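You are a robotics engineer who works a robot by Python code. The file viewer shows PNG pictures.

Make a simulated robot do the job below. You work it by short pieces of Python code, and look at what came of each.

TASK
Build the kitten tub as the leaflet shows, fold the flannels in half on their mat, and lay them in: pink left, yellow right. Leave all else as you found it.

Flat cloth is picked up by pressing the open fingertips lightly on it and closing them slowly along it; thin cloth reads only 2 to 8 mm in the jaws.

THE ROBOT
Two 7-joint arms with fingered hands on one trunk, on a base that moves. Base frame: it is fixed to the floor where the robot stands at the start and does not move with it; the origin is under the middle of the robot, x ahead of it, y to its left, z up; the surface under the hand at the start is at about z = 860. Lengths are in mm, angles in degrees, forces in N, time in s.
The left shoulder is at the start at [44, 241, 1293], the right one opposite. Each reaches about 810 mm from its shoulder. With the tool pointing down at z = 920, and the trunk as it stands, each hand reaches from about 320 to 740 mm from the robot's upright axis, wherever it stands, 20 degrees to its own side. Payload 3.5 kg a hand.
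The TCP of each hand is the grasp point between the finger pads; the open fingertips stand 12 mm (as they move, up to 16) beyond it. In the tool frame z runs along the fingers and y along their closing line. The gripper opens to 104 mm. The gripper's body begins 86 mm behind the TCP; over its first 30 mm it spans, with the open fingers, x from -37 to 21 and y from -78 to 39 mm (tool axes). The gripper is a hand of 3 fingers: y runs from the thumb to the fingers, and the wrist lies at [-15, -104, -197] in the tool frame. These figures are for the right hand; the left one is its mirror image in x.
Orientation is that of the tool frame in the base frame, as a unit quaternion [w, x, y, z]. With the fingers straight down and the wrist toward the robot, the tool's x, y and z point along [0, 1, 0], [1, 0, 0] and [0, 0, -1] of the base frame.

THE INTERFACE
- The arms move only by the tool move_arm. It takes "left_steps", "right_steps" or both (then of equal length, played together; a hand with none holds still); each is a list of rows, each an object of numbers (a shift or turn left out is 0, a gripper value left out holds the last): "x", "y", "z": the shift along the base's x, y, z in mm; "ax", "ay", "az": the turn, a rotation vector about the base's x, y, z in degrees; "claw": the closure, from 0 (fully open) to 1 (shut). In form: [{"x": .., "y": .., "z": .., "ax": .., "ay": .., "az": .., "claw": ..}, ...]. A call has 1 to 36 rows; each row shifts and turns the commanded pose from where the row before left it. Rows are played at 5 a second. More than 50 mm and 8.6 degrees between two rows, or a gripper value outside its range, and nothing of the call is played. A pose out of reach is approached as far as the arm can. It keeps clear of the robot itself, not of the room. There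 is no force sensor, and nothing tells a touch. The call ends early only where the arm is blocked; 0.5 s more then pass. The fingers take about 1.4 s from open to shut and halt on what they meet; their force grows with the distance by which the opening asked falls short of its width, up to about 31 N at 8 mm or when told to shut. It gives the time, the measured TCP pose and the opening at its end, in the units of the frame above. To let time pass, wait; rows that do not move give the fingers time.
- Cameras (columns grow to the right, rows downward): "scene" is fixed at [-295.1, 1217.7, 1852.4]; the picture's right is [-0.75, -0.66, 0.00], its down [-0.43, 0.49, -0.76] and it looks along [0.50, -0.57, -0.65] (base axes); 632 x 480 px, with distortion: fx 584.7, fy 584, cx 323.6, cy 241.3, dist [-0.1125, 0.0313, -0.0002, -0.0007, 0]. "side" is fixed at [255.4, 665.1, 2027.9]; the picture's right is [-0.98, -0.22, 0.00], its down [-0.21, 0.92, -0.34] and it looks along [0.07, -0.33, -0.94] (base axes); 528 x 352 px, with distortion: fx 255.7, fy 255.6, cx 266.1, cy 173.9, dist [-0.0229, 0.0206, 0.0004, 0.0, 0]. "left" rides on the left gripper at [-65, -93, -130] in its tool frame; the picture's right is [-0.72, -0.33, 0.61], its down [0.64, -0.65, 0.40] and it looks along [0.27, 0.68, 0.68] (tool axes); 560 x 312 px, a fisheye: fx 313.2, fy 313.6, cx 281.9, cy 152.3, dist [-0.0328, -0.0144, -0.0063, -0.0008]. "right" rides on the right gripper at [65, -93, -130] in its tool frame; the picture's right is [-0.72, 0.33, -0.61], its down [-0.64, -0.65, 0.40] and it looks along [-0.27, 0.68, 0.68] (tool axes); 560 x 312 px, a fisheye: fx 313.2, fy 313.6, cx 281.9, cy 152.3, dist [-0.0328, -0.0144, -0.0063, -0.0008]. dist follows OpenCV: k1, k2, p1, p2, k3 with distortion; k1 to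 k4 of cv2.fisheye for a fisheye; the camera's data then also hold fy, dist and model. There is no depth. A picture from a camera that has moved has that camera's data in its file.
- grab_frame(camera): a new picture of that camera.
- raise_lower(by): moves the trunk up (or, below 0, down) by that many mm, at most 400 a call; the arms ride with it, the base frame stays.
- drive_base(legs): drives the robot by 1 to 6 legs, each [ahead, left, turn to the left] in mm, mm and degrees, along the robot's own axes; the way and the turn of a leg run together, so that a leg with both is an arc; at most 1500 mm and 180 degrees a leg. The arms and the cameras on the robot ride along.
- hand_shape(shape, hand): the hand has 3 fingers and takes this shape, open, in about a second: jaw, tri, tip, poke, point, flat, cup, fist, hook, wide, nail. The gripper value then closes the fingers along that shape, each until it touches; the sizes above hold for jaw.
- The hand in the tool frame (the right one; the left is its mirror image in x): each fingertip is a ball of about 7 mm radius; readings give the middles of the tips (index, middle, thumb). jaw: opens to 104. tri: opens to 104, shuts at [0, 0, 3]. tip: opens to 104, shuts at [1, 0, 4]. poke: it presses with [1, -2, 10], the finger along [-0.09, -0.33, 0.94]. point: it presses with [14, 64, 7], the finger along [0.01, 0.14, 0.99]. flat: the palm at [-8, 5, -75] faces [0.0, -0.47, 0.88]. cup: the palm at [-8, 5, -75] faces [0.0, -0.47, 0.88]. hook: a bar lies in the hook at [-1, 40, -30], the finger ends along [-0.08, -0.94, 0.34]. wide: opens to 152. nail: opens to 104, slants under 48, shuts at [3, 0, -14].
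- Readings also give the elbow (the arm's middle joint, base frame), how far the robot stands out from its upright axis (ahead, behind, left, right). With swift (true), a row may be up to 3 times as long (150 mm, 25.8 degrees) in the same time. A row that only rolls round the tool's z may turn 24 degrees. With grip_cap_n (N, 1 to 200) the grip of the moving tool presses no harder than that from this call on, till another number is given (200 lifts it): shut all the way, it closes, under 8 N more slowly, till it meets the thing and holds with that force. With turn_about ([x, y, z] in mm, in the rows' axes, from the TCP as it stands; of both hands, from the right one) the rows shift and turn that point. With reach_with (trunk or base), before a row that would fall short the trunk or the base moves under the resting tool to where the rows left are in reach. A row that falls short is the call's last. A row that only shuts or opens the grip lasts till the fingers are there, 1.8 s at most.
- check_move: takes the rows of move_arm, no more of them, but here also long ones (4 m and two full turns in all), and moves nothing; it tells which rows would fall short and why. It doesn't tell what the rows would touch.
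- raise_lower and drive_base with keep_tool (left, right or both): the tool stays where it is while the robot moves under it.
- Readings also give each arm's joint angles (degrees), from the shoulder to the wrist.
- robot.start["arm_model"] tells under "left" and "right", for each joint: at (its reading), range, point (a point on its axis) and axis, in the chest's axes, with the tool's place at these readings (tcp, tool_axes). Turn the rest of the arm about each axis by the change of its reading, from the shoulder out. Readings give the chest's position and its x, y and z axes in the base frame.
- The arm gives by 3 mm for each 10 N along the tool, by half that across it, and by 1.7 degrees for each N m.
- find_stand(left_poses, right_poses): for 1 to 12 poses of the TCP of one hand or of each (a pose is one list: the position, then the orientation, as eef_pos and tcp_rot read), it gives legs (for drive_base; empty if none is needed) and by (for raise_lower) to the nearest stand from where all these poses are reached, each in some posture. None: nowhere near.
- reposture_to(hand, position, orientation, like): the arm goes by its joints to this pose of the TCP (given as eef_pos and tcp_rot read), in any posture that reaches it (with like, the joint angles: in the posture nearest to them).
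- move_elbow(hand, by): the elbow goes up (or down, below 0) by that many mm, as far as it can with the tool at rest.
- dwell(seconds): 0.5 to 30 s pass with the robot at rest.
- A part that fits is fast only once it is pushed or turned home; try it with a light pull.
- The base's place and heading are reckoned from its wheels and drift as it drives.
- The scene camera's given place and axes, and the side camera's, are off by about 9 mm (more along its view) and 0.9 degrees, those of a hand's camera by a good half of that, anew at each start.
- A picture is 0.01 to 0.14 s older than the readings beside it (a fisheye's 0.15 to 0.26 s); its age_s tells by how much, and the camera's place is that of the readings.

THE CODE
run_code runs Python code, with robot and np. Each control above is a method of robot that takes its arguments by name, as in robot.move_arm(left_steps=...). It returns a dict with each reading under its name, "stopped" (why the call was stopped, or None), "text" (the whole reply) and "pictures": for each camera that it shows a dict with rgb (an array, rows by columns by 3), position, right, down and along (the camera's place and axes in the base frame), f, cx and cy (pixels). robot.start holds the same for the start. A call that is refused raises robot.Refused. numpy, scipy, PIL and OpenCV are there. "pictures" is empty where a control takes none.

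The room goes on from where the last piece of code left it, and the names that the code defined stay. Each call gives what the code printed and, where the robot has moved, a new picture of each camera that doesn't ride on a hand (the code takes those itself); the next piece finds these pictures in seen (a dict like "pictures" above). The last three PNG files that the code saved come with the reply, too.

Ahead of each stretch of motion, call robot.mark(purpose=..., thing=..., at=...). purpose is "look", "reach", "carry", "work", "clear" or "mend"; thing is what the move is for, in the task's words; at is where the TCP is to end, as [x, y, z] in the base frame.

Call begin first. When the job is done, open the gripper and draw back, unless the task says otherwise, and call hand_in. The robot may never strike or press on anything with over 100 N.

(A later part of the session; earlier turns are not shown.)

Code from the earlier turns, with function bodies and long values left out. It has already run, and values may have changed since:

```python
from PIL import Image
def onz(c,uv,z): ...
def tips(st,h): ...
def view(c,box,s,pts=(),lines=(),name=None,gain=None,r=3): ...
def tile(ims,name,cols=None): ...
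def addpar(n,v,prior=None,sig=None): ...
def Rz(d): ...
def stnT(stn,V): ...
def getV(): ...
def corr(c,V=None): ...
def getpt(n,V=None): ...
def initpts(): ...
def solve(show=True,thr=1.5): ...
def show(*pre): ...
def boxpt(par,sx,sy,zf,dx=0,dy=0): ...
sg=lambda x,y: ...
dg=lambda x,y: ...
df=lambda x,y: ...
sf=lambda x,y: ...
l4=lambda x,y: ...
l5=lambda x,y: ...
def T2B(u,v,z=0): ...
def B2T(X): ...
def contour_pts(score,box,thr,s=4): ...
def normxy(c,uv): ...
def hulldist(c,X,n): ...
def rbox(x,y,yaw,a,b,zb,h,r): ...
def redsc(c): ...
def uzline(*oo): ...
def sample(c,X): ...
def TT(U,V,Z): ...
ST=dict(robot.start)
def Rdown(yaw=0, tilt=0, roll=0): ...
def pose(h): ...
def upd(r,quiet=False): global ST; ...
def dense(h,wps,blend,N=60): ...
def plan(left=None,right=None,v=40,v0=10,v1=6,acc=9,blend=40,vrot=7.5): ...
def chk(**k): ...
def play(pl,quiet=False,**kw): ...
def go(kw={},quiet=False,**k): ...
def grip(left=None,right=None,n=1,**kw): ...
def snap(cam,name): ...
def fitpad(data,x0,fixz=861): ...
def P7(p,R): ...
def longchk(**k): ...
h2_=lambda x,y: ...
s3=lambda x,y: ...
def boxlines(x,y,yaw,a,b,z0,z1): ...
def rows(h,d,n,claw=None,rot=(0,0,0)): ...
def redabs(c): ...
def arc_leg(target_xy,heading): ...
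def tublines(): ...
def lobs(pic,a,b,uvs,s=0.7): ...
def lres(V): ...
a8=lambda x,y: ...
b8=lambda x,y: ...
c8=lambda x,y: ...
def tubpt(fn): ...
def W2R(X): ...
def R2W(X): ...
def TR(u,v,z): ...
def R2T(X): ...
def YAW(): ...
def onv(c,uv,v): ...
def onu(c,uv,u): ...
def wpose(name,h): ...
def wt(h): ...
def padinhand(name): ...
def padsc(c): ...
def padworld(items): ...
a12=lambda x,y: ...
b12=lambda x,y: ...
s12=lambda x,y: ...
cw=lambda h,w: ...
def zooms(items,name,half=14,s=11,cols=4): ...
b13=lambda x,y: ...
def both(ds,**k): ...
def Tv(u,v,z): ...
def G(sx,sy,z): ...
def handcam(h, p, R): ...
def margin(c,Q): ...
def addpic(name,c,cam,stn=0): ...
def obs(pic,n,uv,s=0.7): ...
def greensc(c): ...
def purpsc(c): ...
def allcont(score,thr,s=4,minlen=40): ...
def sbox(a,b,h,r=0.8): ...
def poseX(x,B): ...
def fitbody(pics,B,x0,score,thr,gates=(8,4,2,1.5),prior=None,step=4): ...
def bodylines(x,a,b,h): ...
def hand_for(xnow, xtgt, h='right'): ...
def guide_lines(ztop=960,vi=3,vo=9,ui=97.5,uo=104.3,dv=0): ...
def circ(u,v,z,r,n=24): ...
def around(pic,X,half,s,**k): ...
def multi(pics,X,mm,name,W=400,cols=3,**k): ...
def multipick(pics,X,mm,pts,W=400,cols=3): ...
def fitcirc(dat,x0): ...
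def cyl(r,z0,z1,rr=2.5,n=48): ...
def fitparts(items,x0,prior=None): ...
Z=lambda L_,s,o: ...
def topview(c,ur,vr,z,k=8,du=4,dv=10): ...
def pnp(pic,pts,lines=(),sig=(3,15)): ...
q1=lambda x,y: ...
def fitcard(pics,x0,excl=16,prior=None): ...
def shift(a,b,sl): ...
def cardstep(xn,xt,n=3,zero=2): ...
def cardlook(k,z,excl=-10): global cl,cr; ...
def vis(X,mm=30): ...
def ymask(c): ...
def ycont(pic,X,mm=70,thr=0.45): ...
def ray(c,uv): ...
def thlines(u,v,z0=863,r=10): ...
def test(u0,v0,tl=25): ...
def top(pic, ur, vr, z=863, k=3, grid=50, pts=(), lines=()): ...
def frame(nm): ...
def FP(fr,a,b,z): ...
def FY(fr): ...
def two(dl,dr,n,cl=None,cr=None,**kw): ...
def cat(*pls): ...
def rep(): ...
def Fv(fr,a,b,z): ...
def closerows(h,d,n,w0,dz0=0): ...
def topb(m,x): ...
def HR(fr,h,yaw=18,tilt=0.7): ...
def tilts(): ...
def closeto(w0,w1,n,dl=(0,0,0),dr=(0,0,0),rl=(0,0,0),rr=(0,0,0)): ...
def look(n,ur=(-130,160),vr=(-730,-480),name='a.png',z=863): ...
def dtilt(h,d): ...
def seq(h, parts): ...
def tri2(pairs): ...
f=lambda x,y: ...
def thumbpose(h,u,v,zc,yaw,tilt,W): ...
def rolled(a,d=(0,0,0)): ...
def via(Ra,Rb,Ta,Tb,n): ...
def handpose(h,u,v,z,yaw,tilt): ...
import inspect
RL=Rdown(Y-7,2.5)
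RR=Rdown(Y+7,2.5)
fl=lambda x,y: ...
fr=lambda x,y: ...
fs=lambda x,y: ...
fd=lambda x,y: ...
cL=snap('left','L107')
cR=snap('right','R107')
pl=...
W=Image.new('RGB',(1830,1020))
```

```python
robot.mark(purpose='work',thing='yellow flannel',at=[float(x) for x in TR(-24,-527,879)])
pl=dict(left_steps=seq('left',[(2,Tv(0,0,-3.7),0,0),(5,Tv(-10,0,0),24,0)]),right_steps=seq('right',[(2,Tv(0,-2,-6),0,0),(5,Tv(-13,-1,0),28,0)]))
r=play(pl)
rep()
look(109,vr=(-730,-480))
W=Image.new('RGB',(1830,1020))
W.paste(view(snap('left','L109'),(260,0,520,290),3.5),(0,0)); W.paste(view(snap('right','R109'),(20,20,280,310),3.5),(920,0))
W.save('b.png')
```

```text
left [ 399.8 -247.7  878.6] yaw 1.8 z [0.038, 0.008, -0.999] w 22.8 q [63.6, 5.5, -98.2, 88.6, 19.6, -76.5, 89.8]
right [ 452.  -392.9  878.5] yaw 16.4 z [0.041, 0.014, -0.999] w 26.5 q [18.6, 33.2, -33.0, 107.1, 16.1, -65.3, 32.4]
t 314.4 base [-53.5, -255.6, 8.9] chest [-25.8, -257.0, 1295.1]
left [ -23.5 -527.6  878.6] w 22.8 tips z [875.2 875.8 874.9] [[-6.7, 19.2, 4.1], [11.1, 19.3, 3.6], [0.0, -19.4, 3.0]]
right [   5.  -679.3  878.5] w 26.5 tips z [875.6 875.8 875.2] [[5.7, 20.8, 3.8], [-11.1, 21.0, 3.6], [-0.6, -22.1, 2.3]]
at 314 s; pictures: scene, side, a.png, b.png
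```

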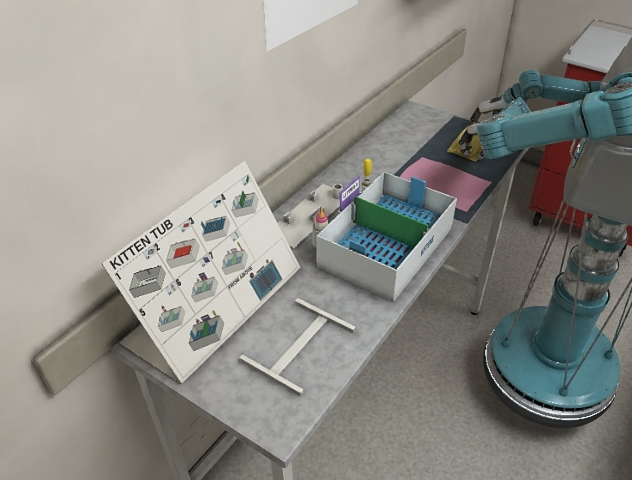

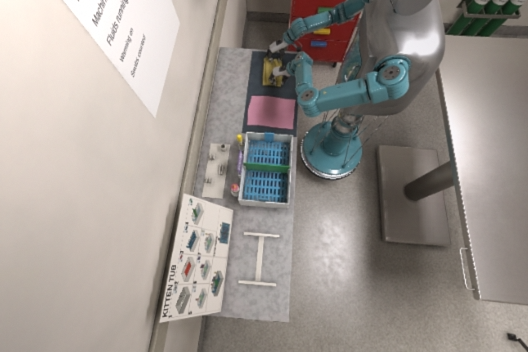

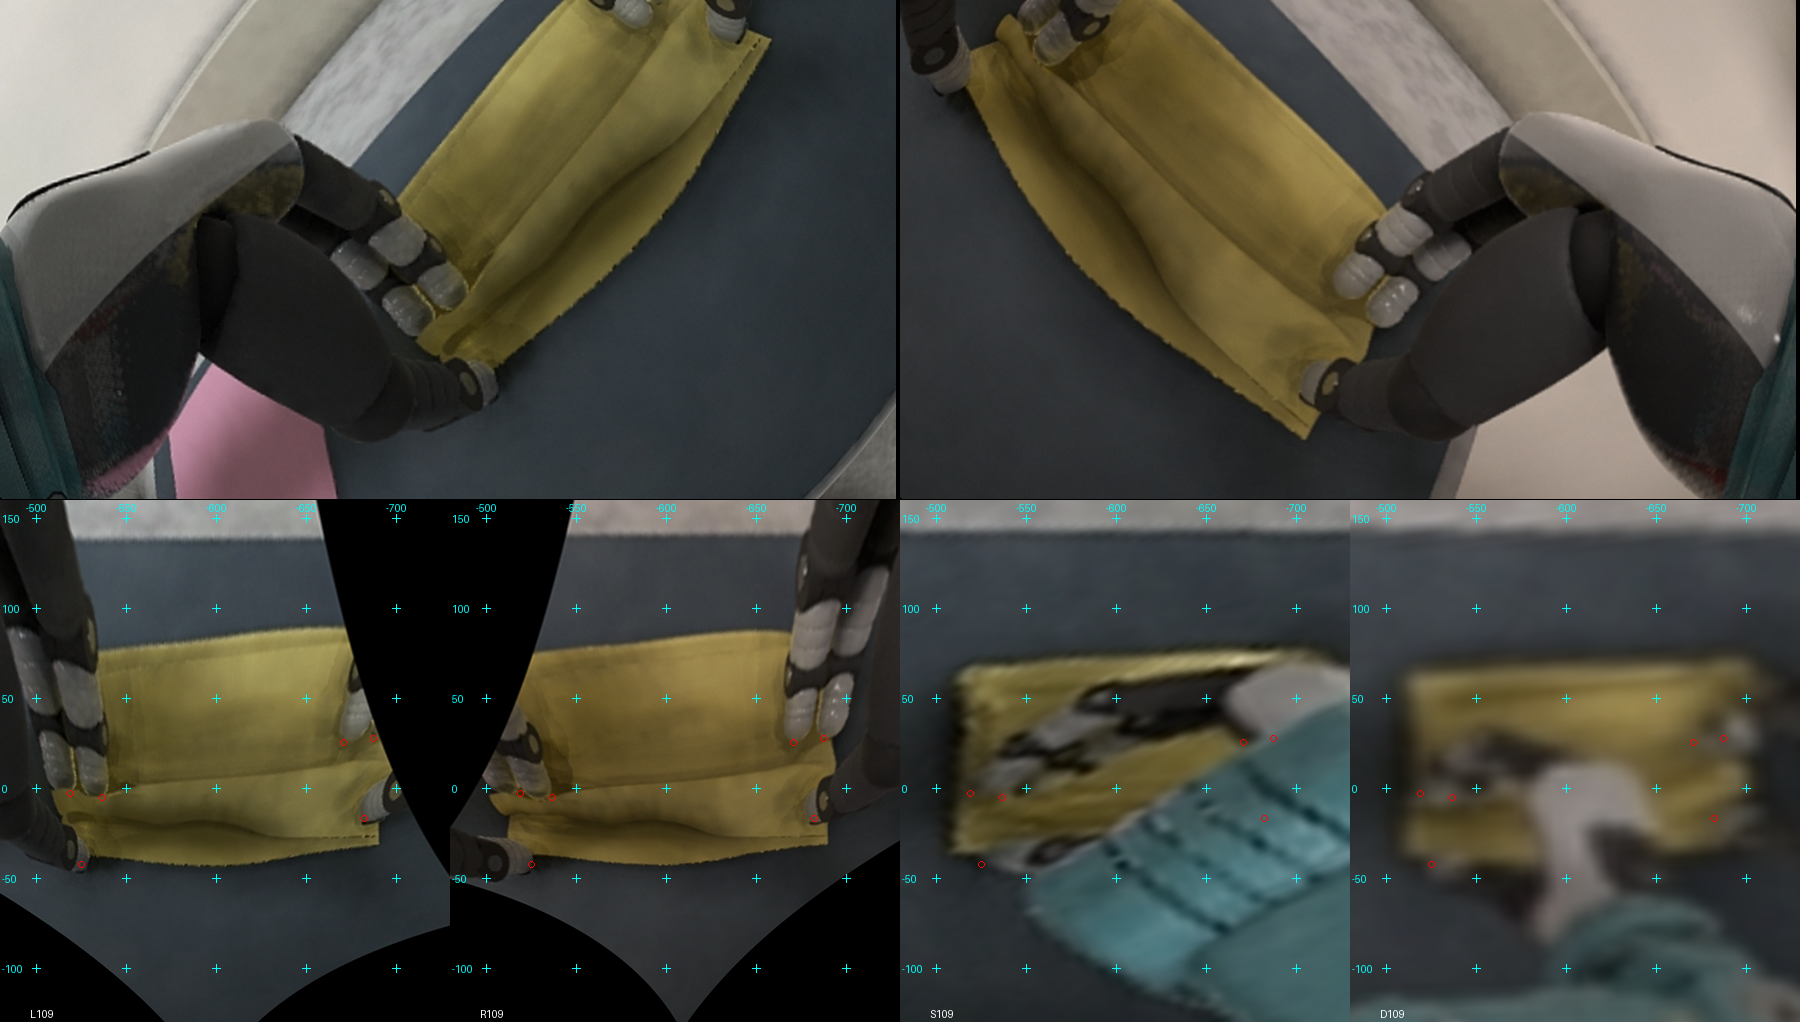

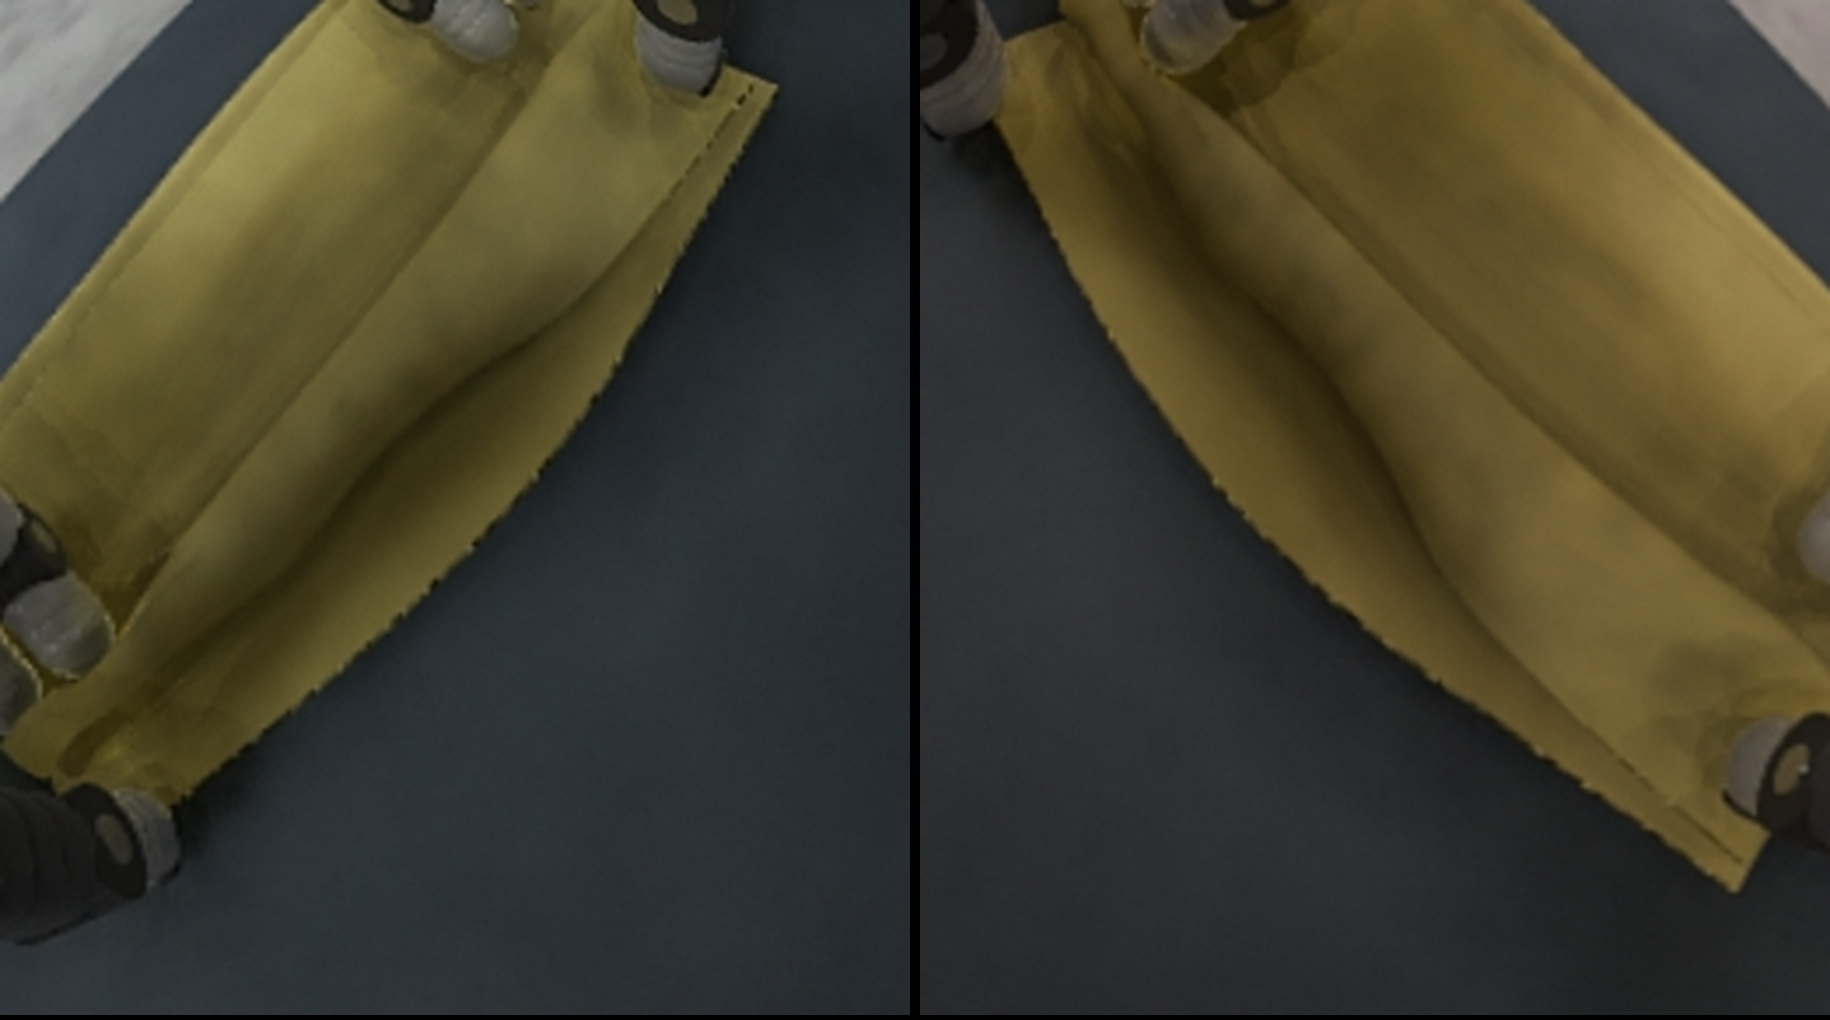

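```python
cL=snap('left','L110'); cR=snap('right','R110'); cS=snap('scene','S110')
W=Image.new('RGB',(1830,1400))
W.paste(view(cL,(235,150,345,260),8),(0,0)); W.paste(view(cR,(20,0,130,110),8),(920,0))
W.paste(view(cS,(440,125,490,170),11),(0,890))
W.save('b.png')
```

```text
at 314 s; pictures: b.png
```

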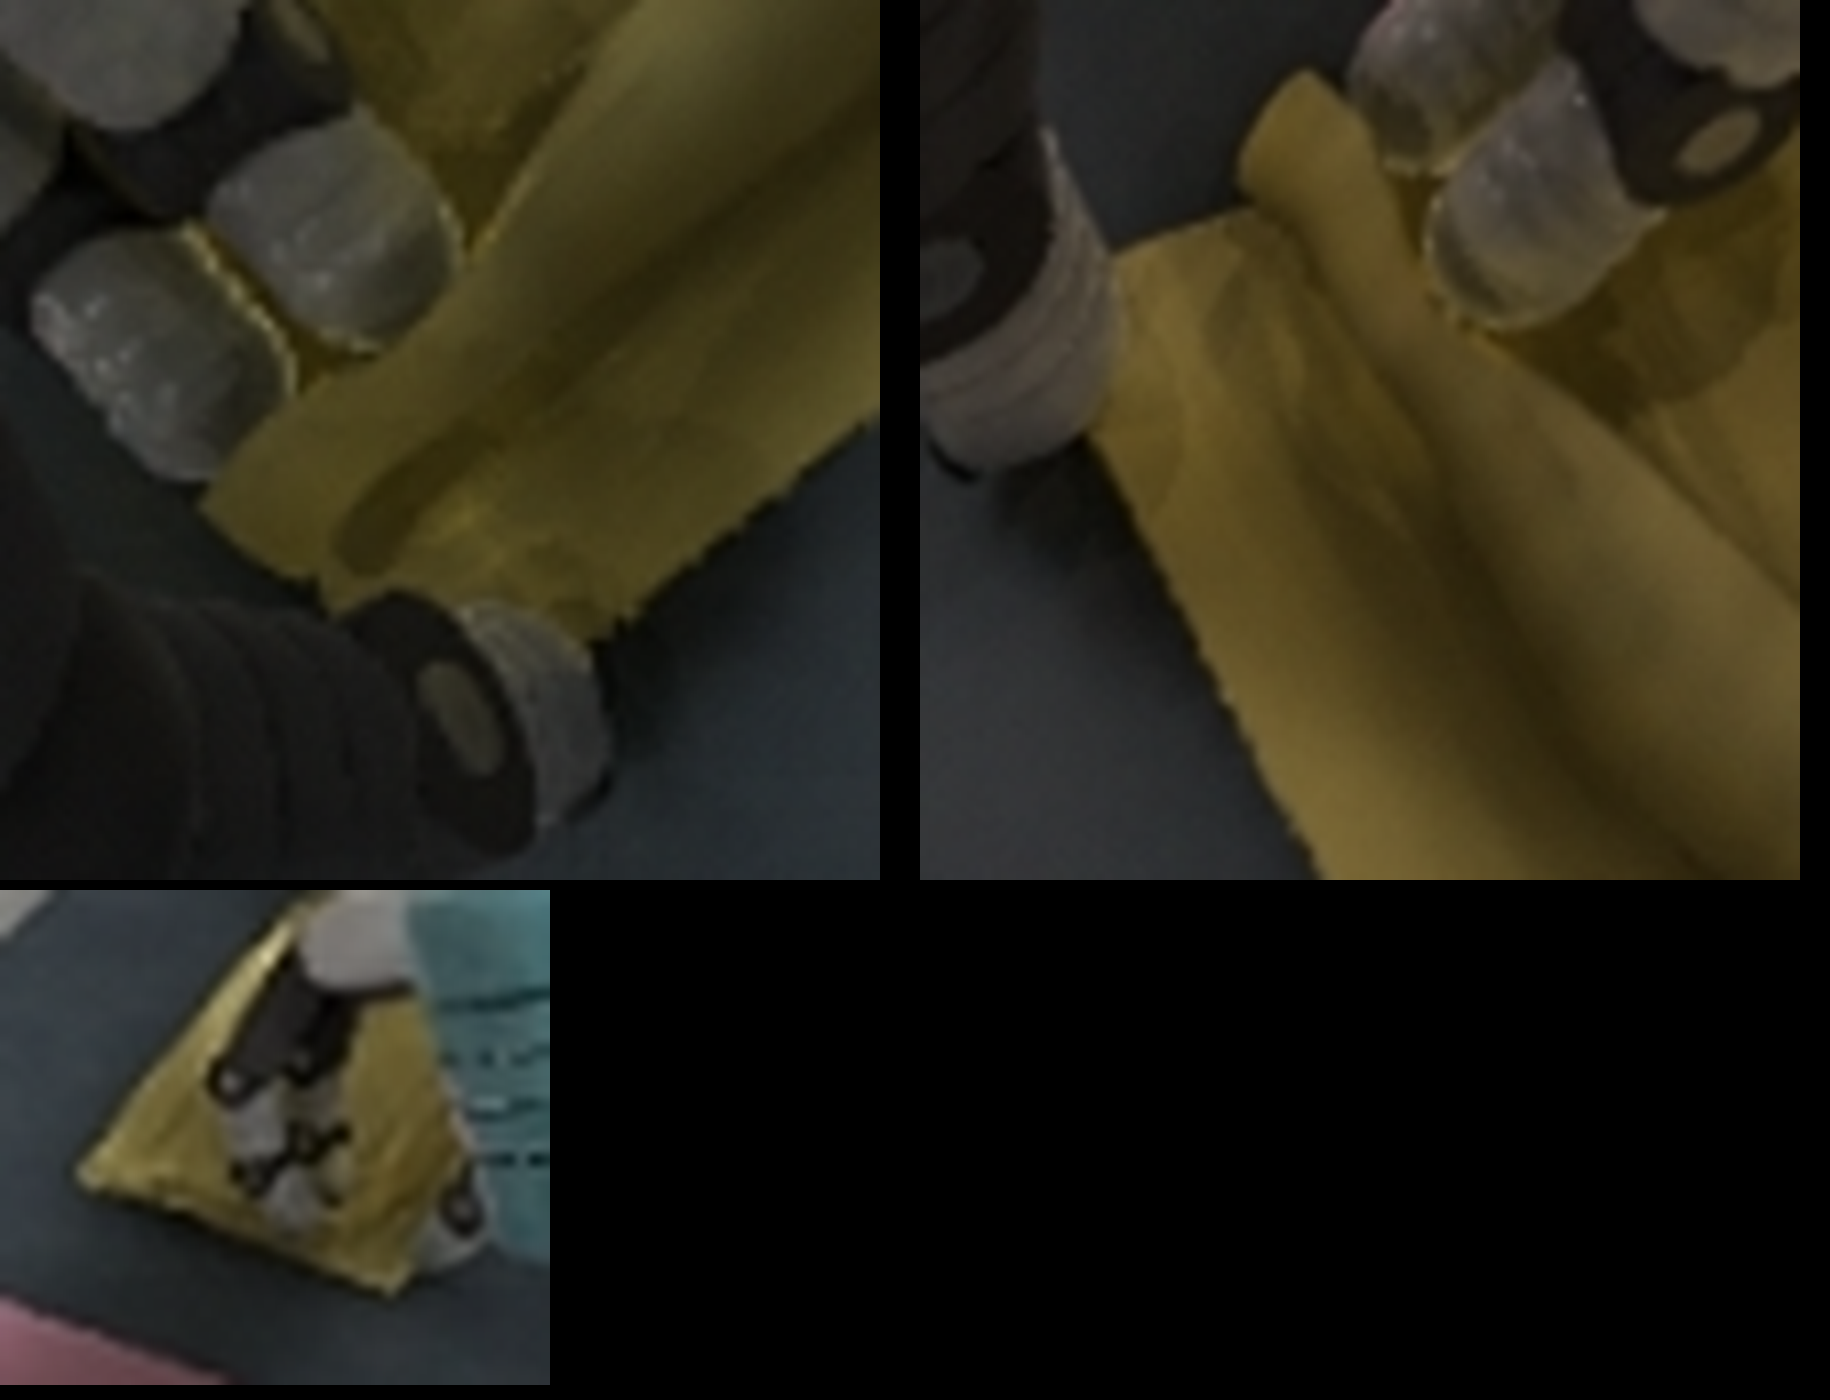

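```python
fl=lambda x,y:(235+x/8-0.5,150+y/8-0.5); fr=lambda x,y:(20+(x-920)/8-0.5,0+y/8-0.5)
print('apex',tri2([('L110',fl(200,510)),('R110',fr(1308,68))]))
print('bulge',tri2([('L110',fl(285,577)),('R110',fr(1238,170))]))
gl=lambda x,y:(260+x/3.5-0.5,y/3.5-0.5); gr=lambda x,y:(20+(x-920)/3.5-0.5,20+y/3.5-0.5)
print('lower R corner',tri2([('L109',gl(777,88)),('R109',gr(1737,892))]))
print('top R corner',tri2([('L109',gl(755,82)),('R109',gr(1745,865))]))
print([R2T(x).round(1) for x in tips(ST,'left')])
fs=lambda x,y:(440+x/11-0.5,125+(y-890)/11-0.5)
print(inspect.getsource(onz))
for n,p,z in(('creaseL',(78,1172),867),('lowL',(397,1297),862)): print(n,B2T(onz('S110',fs(*p),z)).round(1))
```

```text
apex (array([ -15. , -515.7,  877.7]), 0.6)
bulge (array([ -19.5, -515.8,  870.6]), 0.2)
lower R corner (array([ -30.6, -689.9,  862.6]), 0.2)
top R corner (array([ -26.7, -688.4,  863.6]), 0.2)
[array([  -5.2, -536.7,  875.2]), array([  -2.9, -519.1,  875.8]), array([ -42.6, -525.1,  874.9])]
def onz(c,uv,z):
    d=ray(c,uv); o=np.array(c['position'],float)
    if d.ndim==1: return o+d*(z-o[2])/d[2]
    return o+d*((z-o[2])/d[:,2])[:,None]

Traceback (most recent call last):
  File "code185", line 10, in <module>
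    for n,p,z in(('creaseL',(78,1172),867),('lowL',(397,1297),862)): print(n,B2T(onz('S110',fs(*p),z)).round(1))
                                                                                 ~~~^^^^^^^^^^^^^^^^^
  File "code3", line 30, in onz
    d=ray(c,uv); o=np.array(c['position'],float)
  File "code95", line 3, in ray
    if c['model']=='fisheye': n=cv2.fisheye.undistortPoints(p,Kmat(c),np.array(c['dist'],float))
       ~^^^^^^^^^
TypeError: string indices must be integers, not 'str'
at 314 s; pictures: none, as the robot has not moved
```

```python
robot.mark(purpose='mend',thing='yellow flannel',at=[float(x) for x in TR(5,-527,915)])
r=play(dict(left_steps=seq('left',[(5,Tv(11,0,0),2,0),(2,Tv(1,0,0.5),0,0)])),grip_cap_n=20)
rep()
r=play(dict(left_steps=seq('left',[(2,Tv(0,0,8),0,0),(3,Tv(12,-2,24),0,0)])))
rep()
look(111,vr=(-730,-480))
```

```text
left [ 411.6 -245.9  880.2] yaw 1.8 z [0.038, 0.008, -0.999] w 0.2 q [64.0, 5.2, -97.4, 86.2, 20.3, -74.8, 88.3]
right [ 451.9 -392.8  878.4] yaw 16.5 z [0.044, 0.015, -0.999] w 26.4 q [18.6, 33.1, -33.0, 107.0, 16.1, -65.3, 32.4]
t 316.4 base [-53.5, -255.6, 8.9] chest [-25.8, -257.0, 1295.1]
left [ -11.6 -527.7  880.2] w 0.2 tips z [875.2 876.5 875.7] [[-6.3, 4.4, 5.1], [10.9, 0.3, 3.8], [0.4, -7.3, 4.2]]
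right [   4.9 -679.1  878.4] w 26.4 tips z [875.6 875.7 875.1] [[5.7, 20.8, 3.8], [-11.1, 21.0, 3.6], [-0.6, -22.1, 2.3]]
left [ 423.9 -246.2  912. ] yaw 1.8 z [0.038, 0.008, -0.999] w 0.2 q [66.8, 5.4, -94.4, 87.9, 23.7, -77.2, 85.5]
right [ 451.9 -392.8  878.4] yaw 16.5 z [0.044, 0.015, -0.999] w 26.4 q [18.6, 33.1, -33.0, 107.1, 16.1, -65.3, 32.4]
t 318.0 base [-53.5, -255.6, 8.9] chest [-25.8, -257.1, 1295.2]
left [   0.5 -530.   912. ] w 0.2 tips z [906.6 908.7 908.1] [[-5.3, 5.1, 5.6], [12.1, -0.1, 3.4], [0.9, -7.2, 3.6]]
right [   4.9 -679.1  878.4] w 26.4 tips z [875.6 875.7 875.1] [[5.7, 20.8, 3.8], [-11.1, 21.0, 3.6], [-0.6, -22.1, 2.3]]
at 319 s; pictures: scene, side, a.png
```

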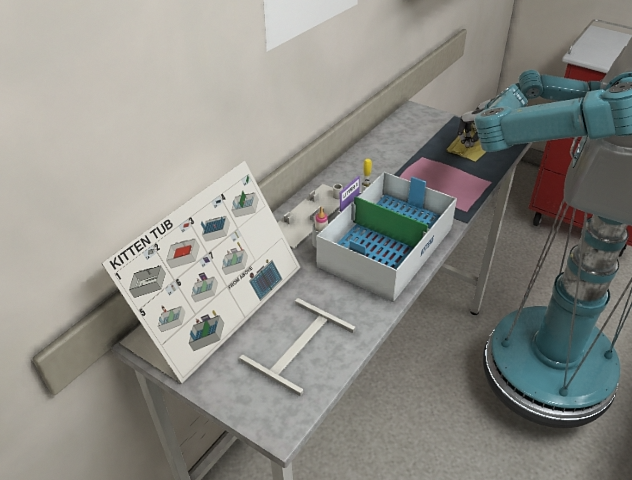

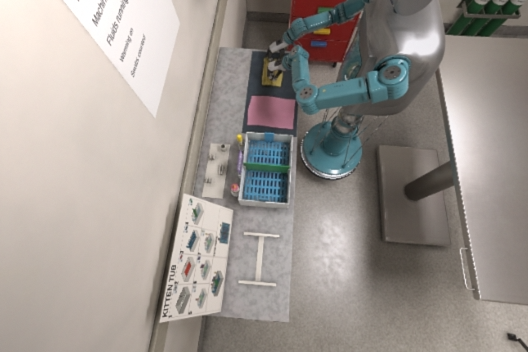

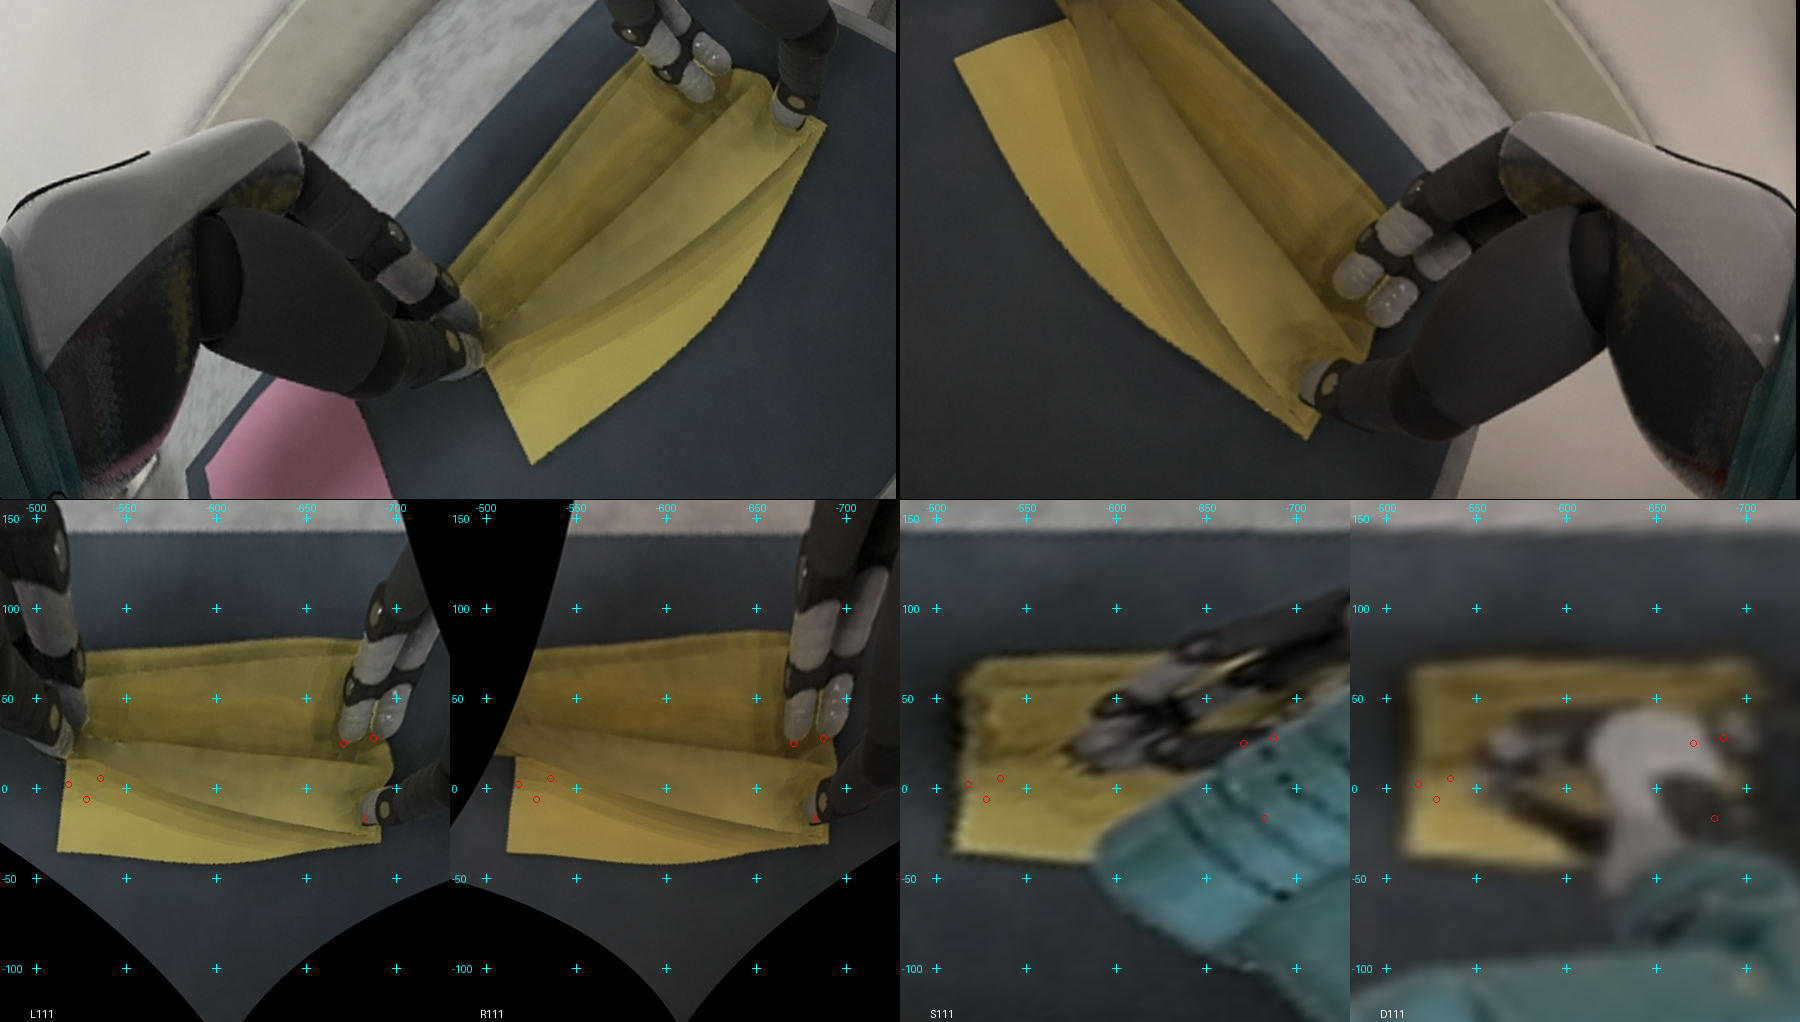

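```python
cL=snap('left','L112'); cR=snap('right','R112'); cS=snap('scene','S112')
W=Image.new('RGB',(1830,1500))
W.paste(view(cL,(255,160,365,270),8),(0,0)); W.paste(view(cR,(70,0,180,110),8),(920,0))
W.paste(view(cS,(440,115,495,170),11),(0,890))
W.save('b.png')
```

```text
at 323 s; pictures: b.png
```

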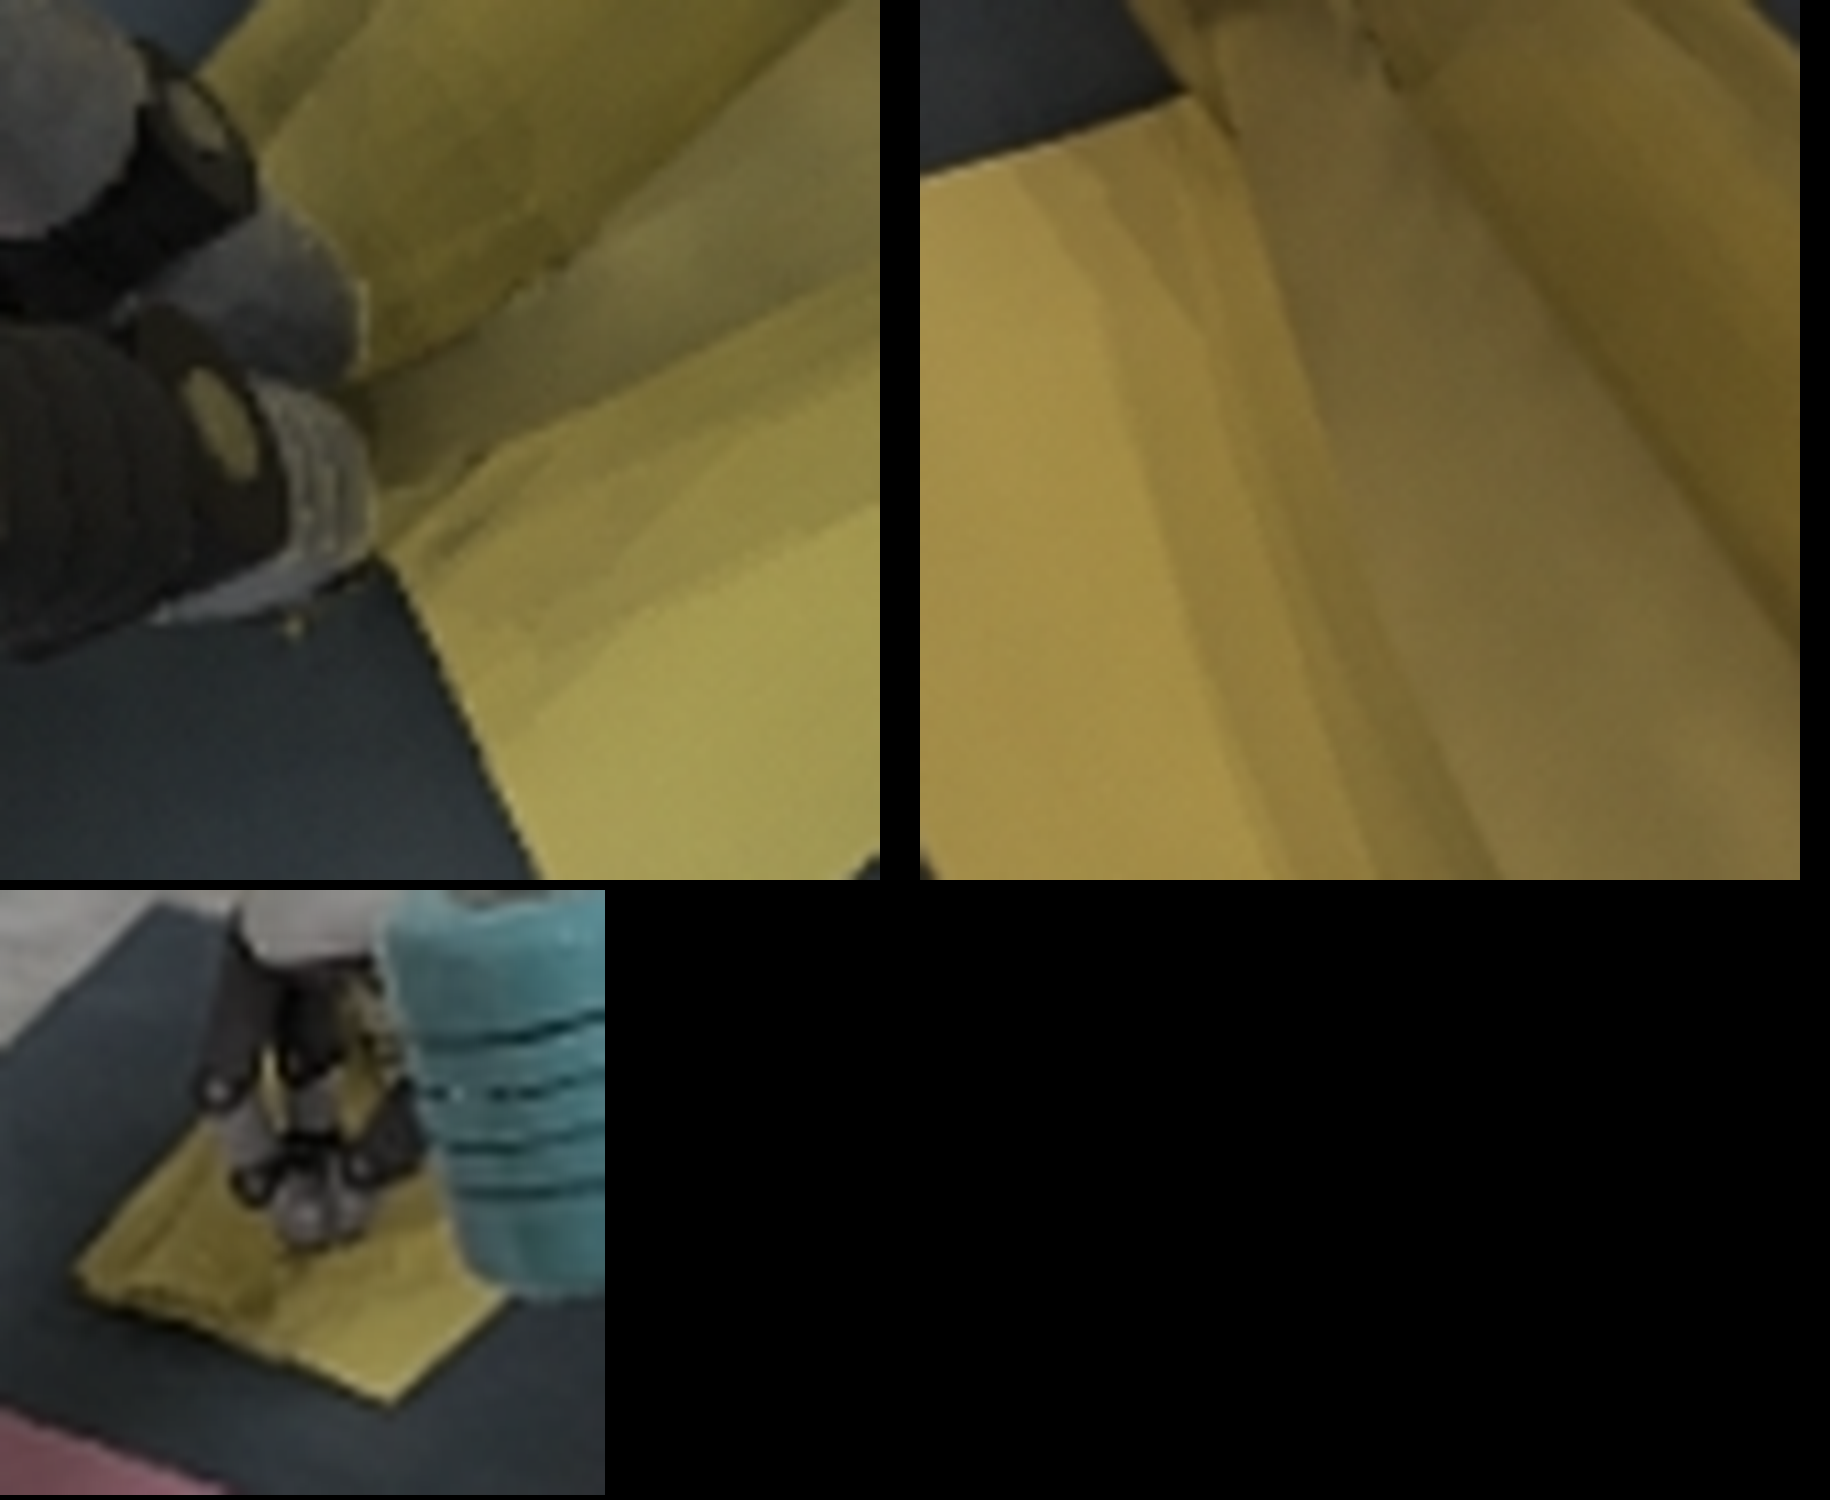

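```python
robot.mark(purpose='work',thing='yellow flannel',at=[float(x) for x in TR(-28,-529,881)])
RLc=pose('left')[1]
pl=plan(left=[(TR(-24,-529.5,903),RLc,1),(TR(-41,-529.5,890),RLc,1),(TR(-38,-529,882.5),RLc,1),(TR(-28,-529,881),RLc,1)],v=9,v0=6,v1=4,acc=4,blend=4)
print(len(pl['left_steps']))
r=play(pl)
rep()
look(113,vr=(-730,-480))
W=Image.new('RGB',(1830,1020))
W.paste(view(snap('left','L113'),(260,0,520,290),3.5),(0,0)); W.paste(view(snap('right','R113'),(0,0,260,290),3.5),(920,0))
W.save('b.png')
```

```text
8
left [ 396.8 -249.3  880.1] yaw 1.8 z [0.038, 0.008, -0.999] w 0.2 q [63.9, 5.5, -98.5, 89.6, 19.7, -77.4, 90.4]
right [ 451.9 -392.8  878.4] yaw 16.5 z [0.044, 0.015, -0.999] w 26.4 q [18.7, 33.2, -33.0, 107.2, 16.1, -65.4, 32.4]
t 325.1 base [-53.6, -255.6, 8.9] chest [-26.5, -256.2, 1294.2]
left [ -26.8 -528.7  880.1] w 0.2 tips z [875.4 876.8 876.2] [[-4.5, 6.2, 4.9], [12.1, -0.1, 3.4], [1.1, -6.7, 3.7]]
right [   4.9 -679.1  878.4] w 26.4 tips z [875.6 875.7 875.1] [[5.7, 20.8, 3.8], [-11.1, 21.0, 3.6], [-0.6, -22.1, 2.3]]
at 325 s; pictures: scene, side, a.png, b.png
```

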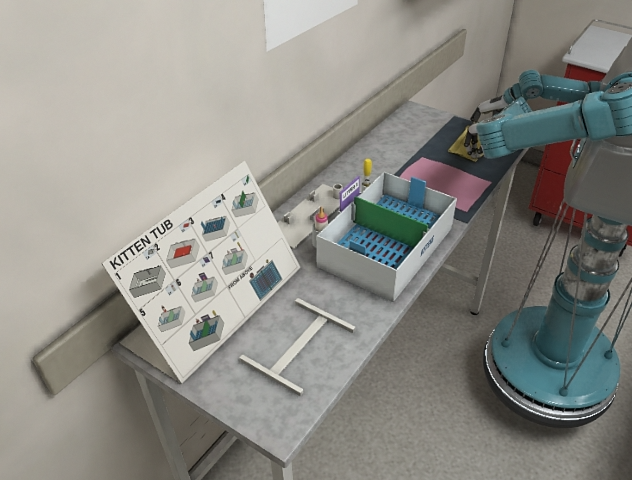

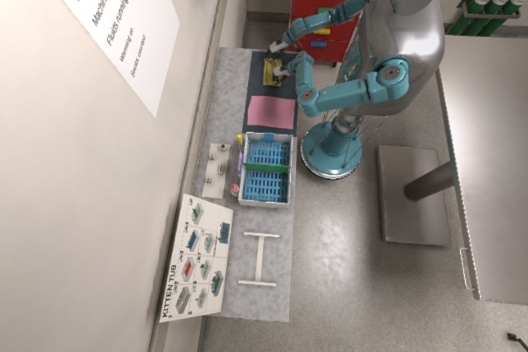

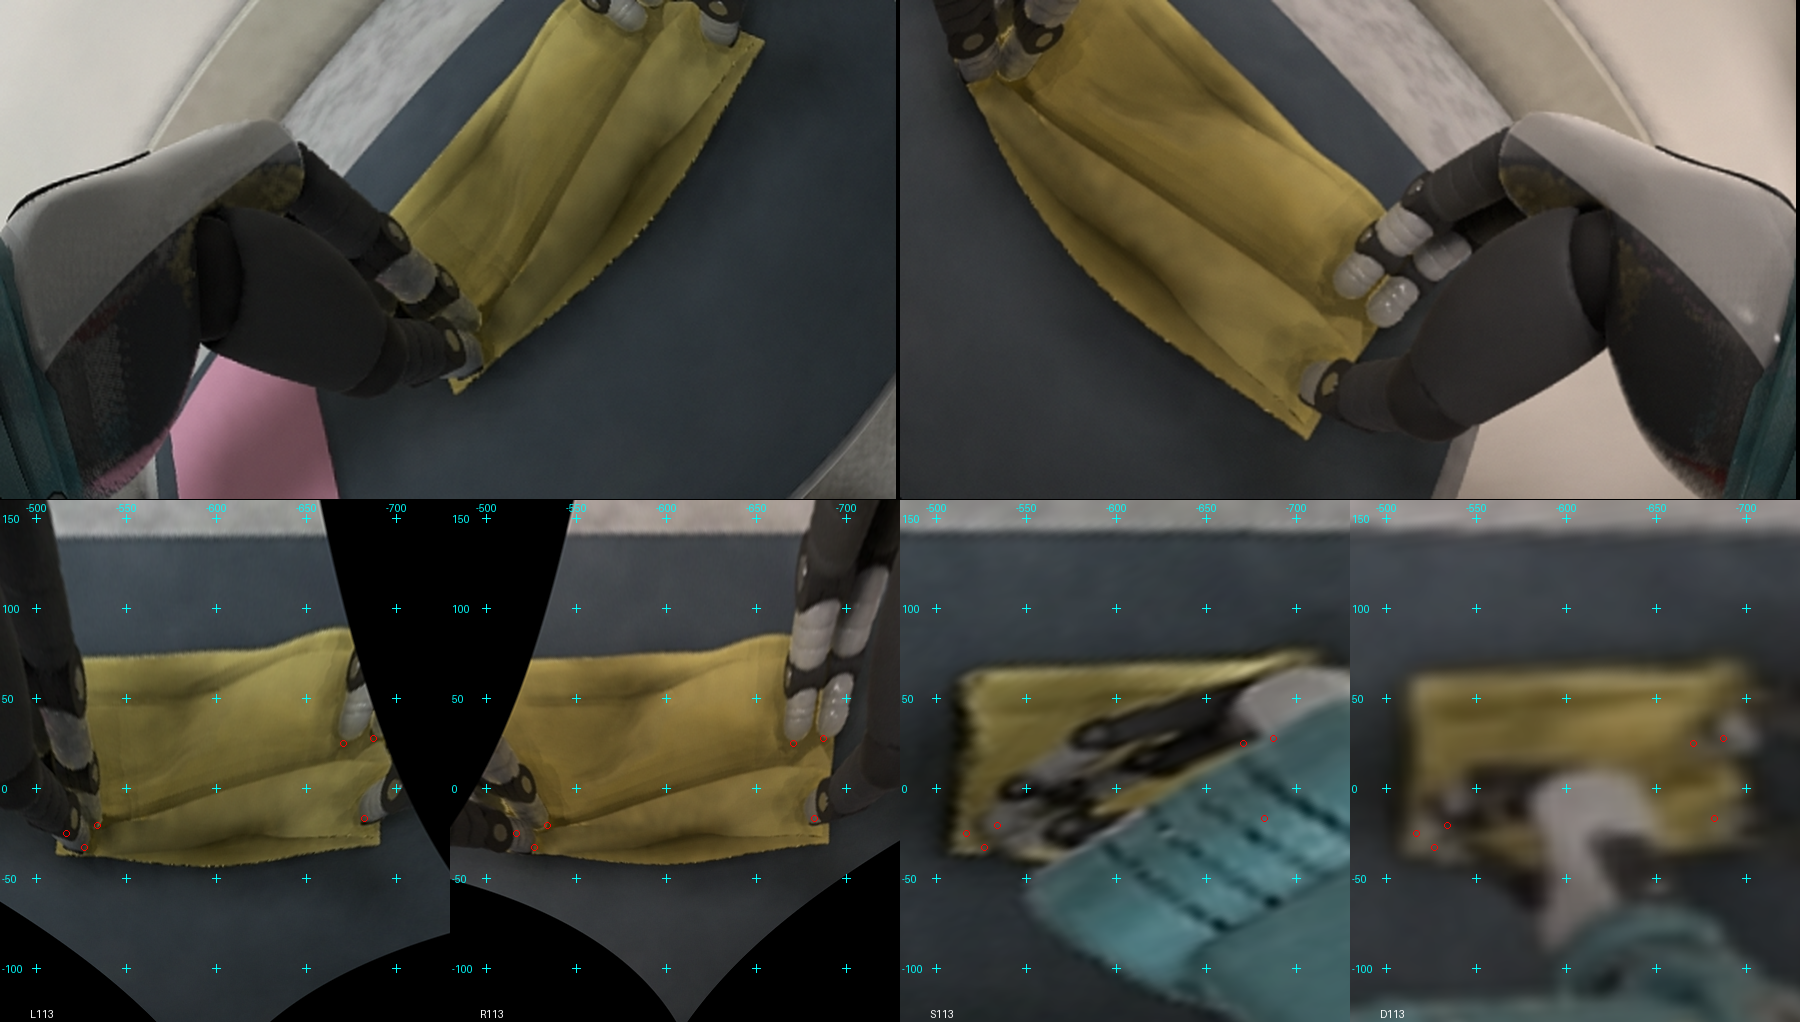

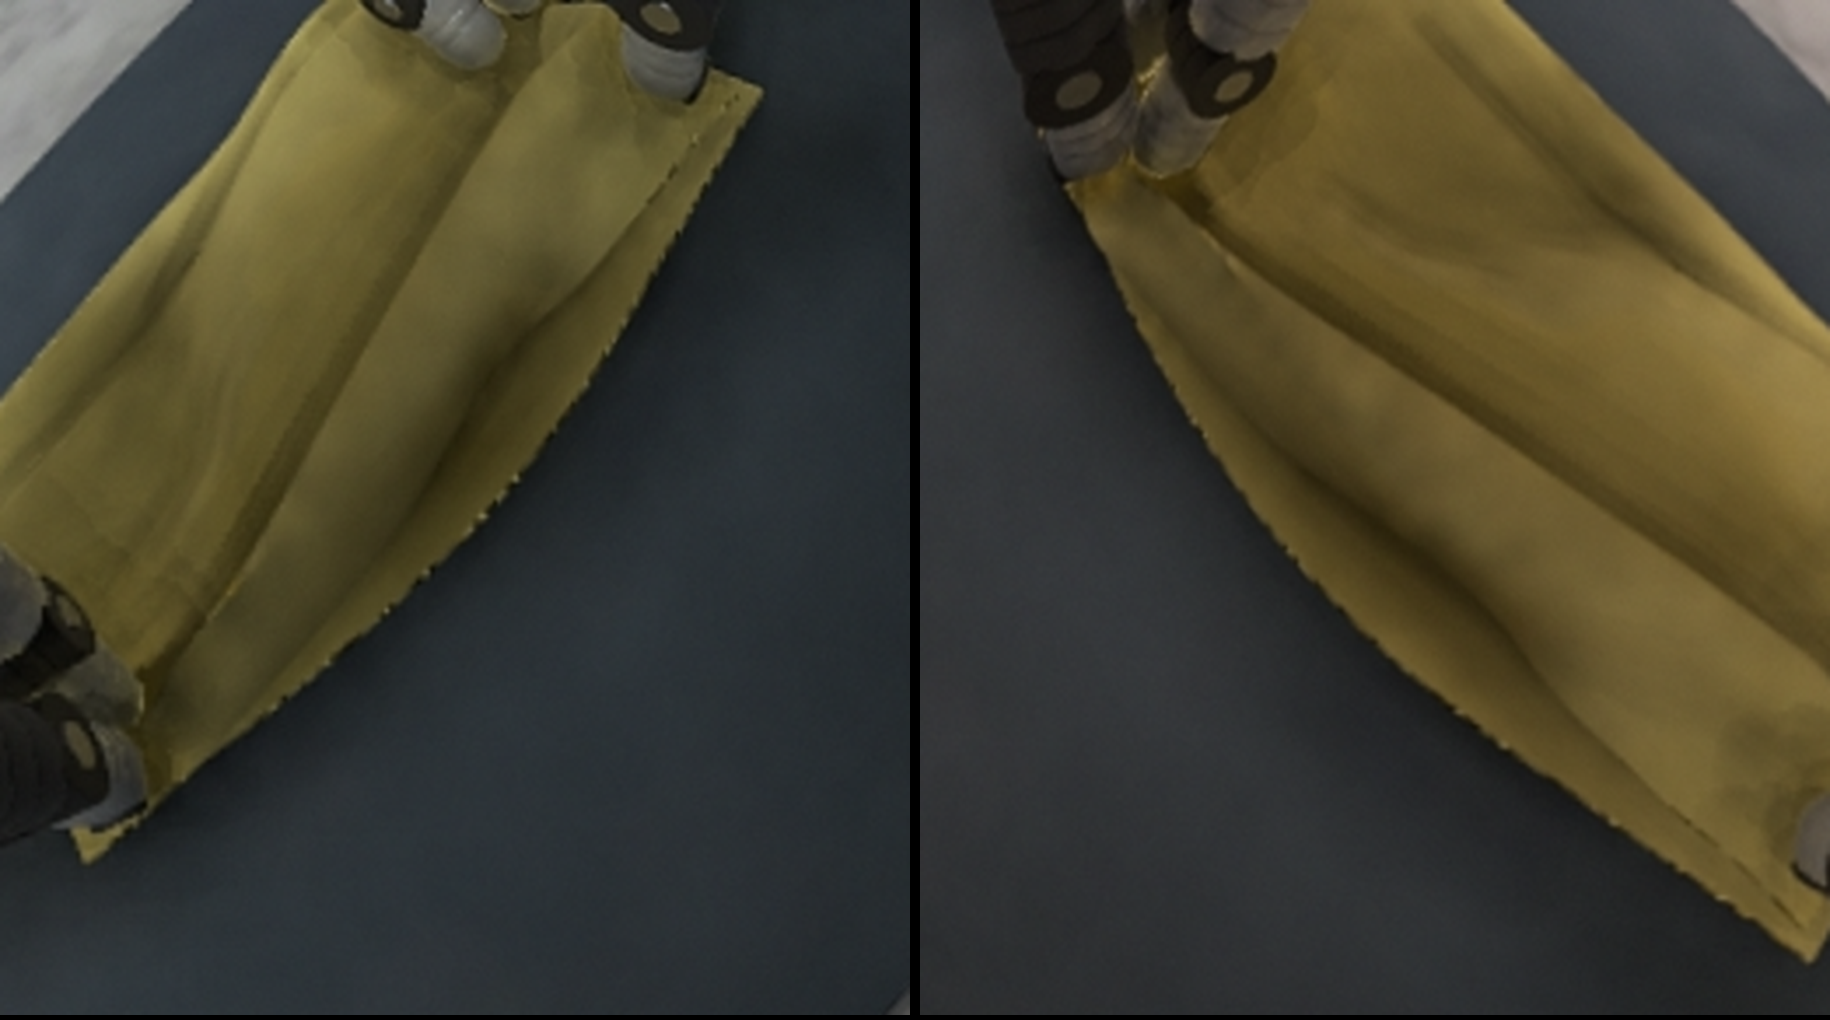

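```python
robot.mark(purpose='clear',thing='yellow flannel',at=[float(x) for x in TR(-35,-529,910)])
pl=dict(left_steps=seq('left',[(4,Tv(-8,0,-1),22,0),(3,Tv(0,0,30),28,0)]),right_steps=seq('right',[(4,Tv(0,0,0),28,0),(3,Tv(0,0,30),28,0)]))
r=play(pl)
rep()
look(114,vr=(-730,-480))
W=Image.new('RGB',(1830,1020))
W.paste(view(snap('left','L114'),(270,0,530,290),3.5),(0,0)); W.paste(view(snap('right','R114'),(10,0,270,290),3.5),(920,0))
W.save('b.png')
```

```text
left [ 388.6 -249.6  910.6] yaw 1.8 z [0.038, 0.008, -0.999] w 27.0 q [65.5, 6.5, -96.1, 95.3, 21.4, -82.4, 89.7]
right [ 452.1 -393.7  908.1] yaw 16.5 z [0.044, 0.012, -0.999] w 26.4 q [20.4, 34.2, -31.8, 111.4, 18.4, -70.6, 32.4]
t 327.2 base [-53.6, -255.6, 8.9] chest [-26.5, -256.1, 1294.2]
left [ -34.9 -527.7  910.6] w 27.0 tips z [906.9 907.7 907.2] [[-6.2, 20.2, 4.4], [10.9, 20.2, 3.7], [0.1, -22.3, 2.5]]
right [   5.  -680.1  908.1] w 26.4 tips z [905.2 905.5 904.8] [[5.7, 20.8, 3.8], [-11.1, 21.0, 3.6], [-0.6, -22.1, 2.3]]
at 327 s; pictures: scene, side, a.png, b.png
```

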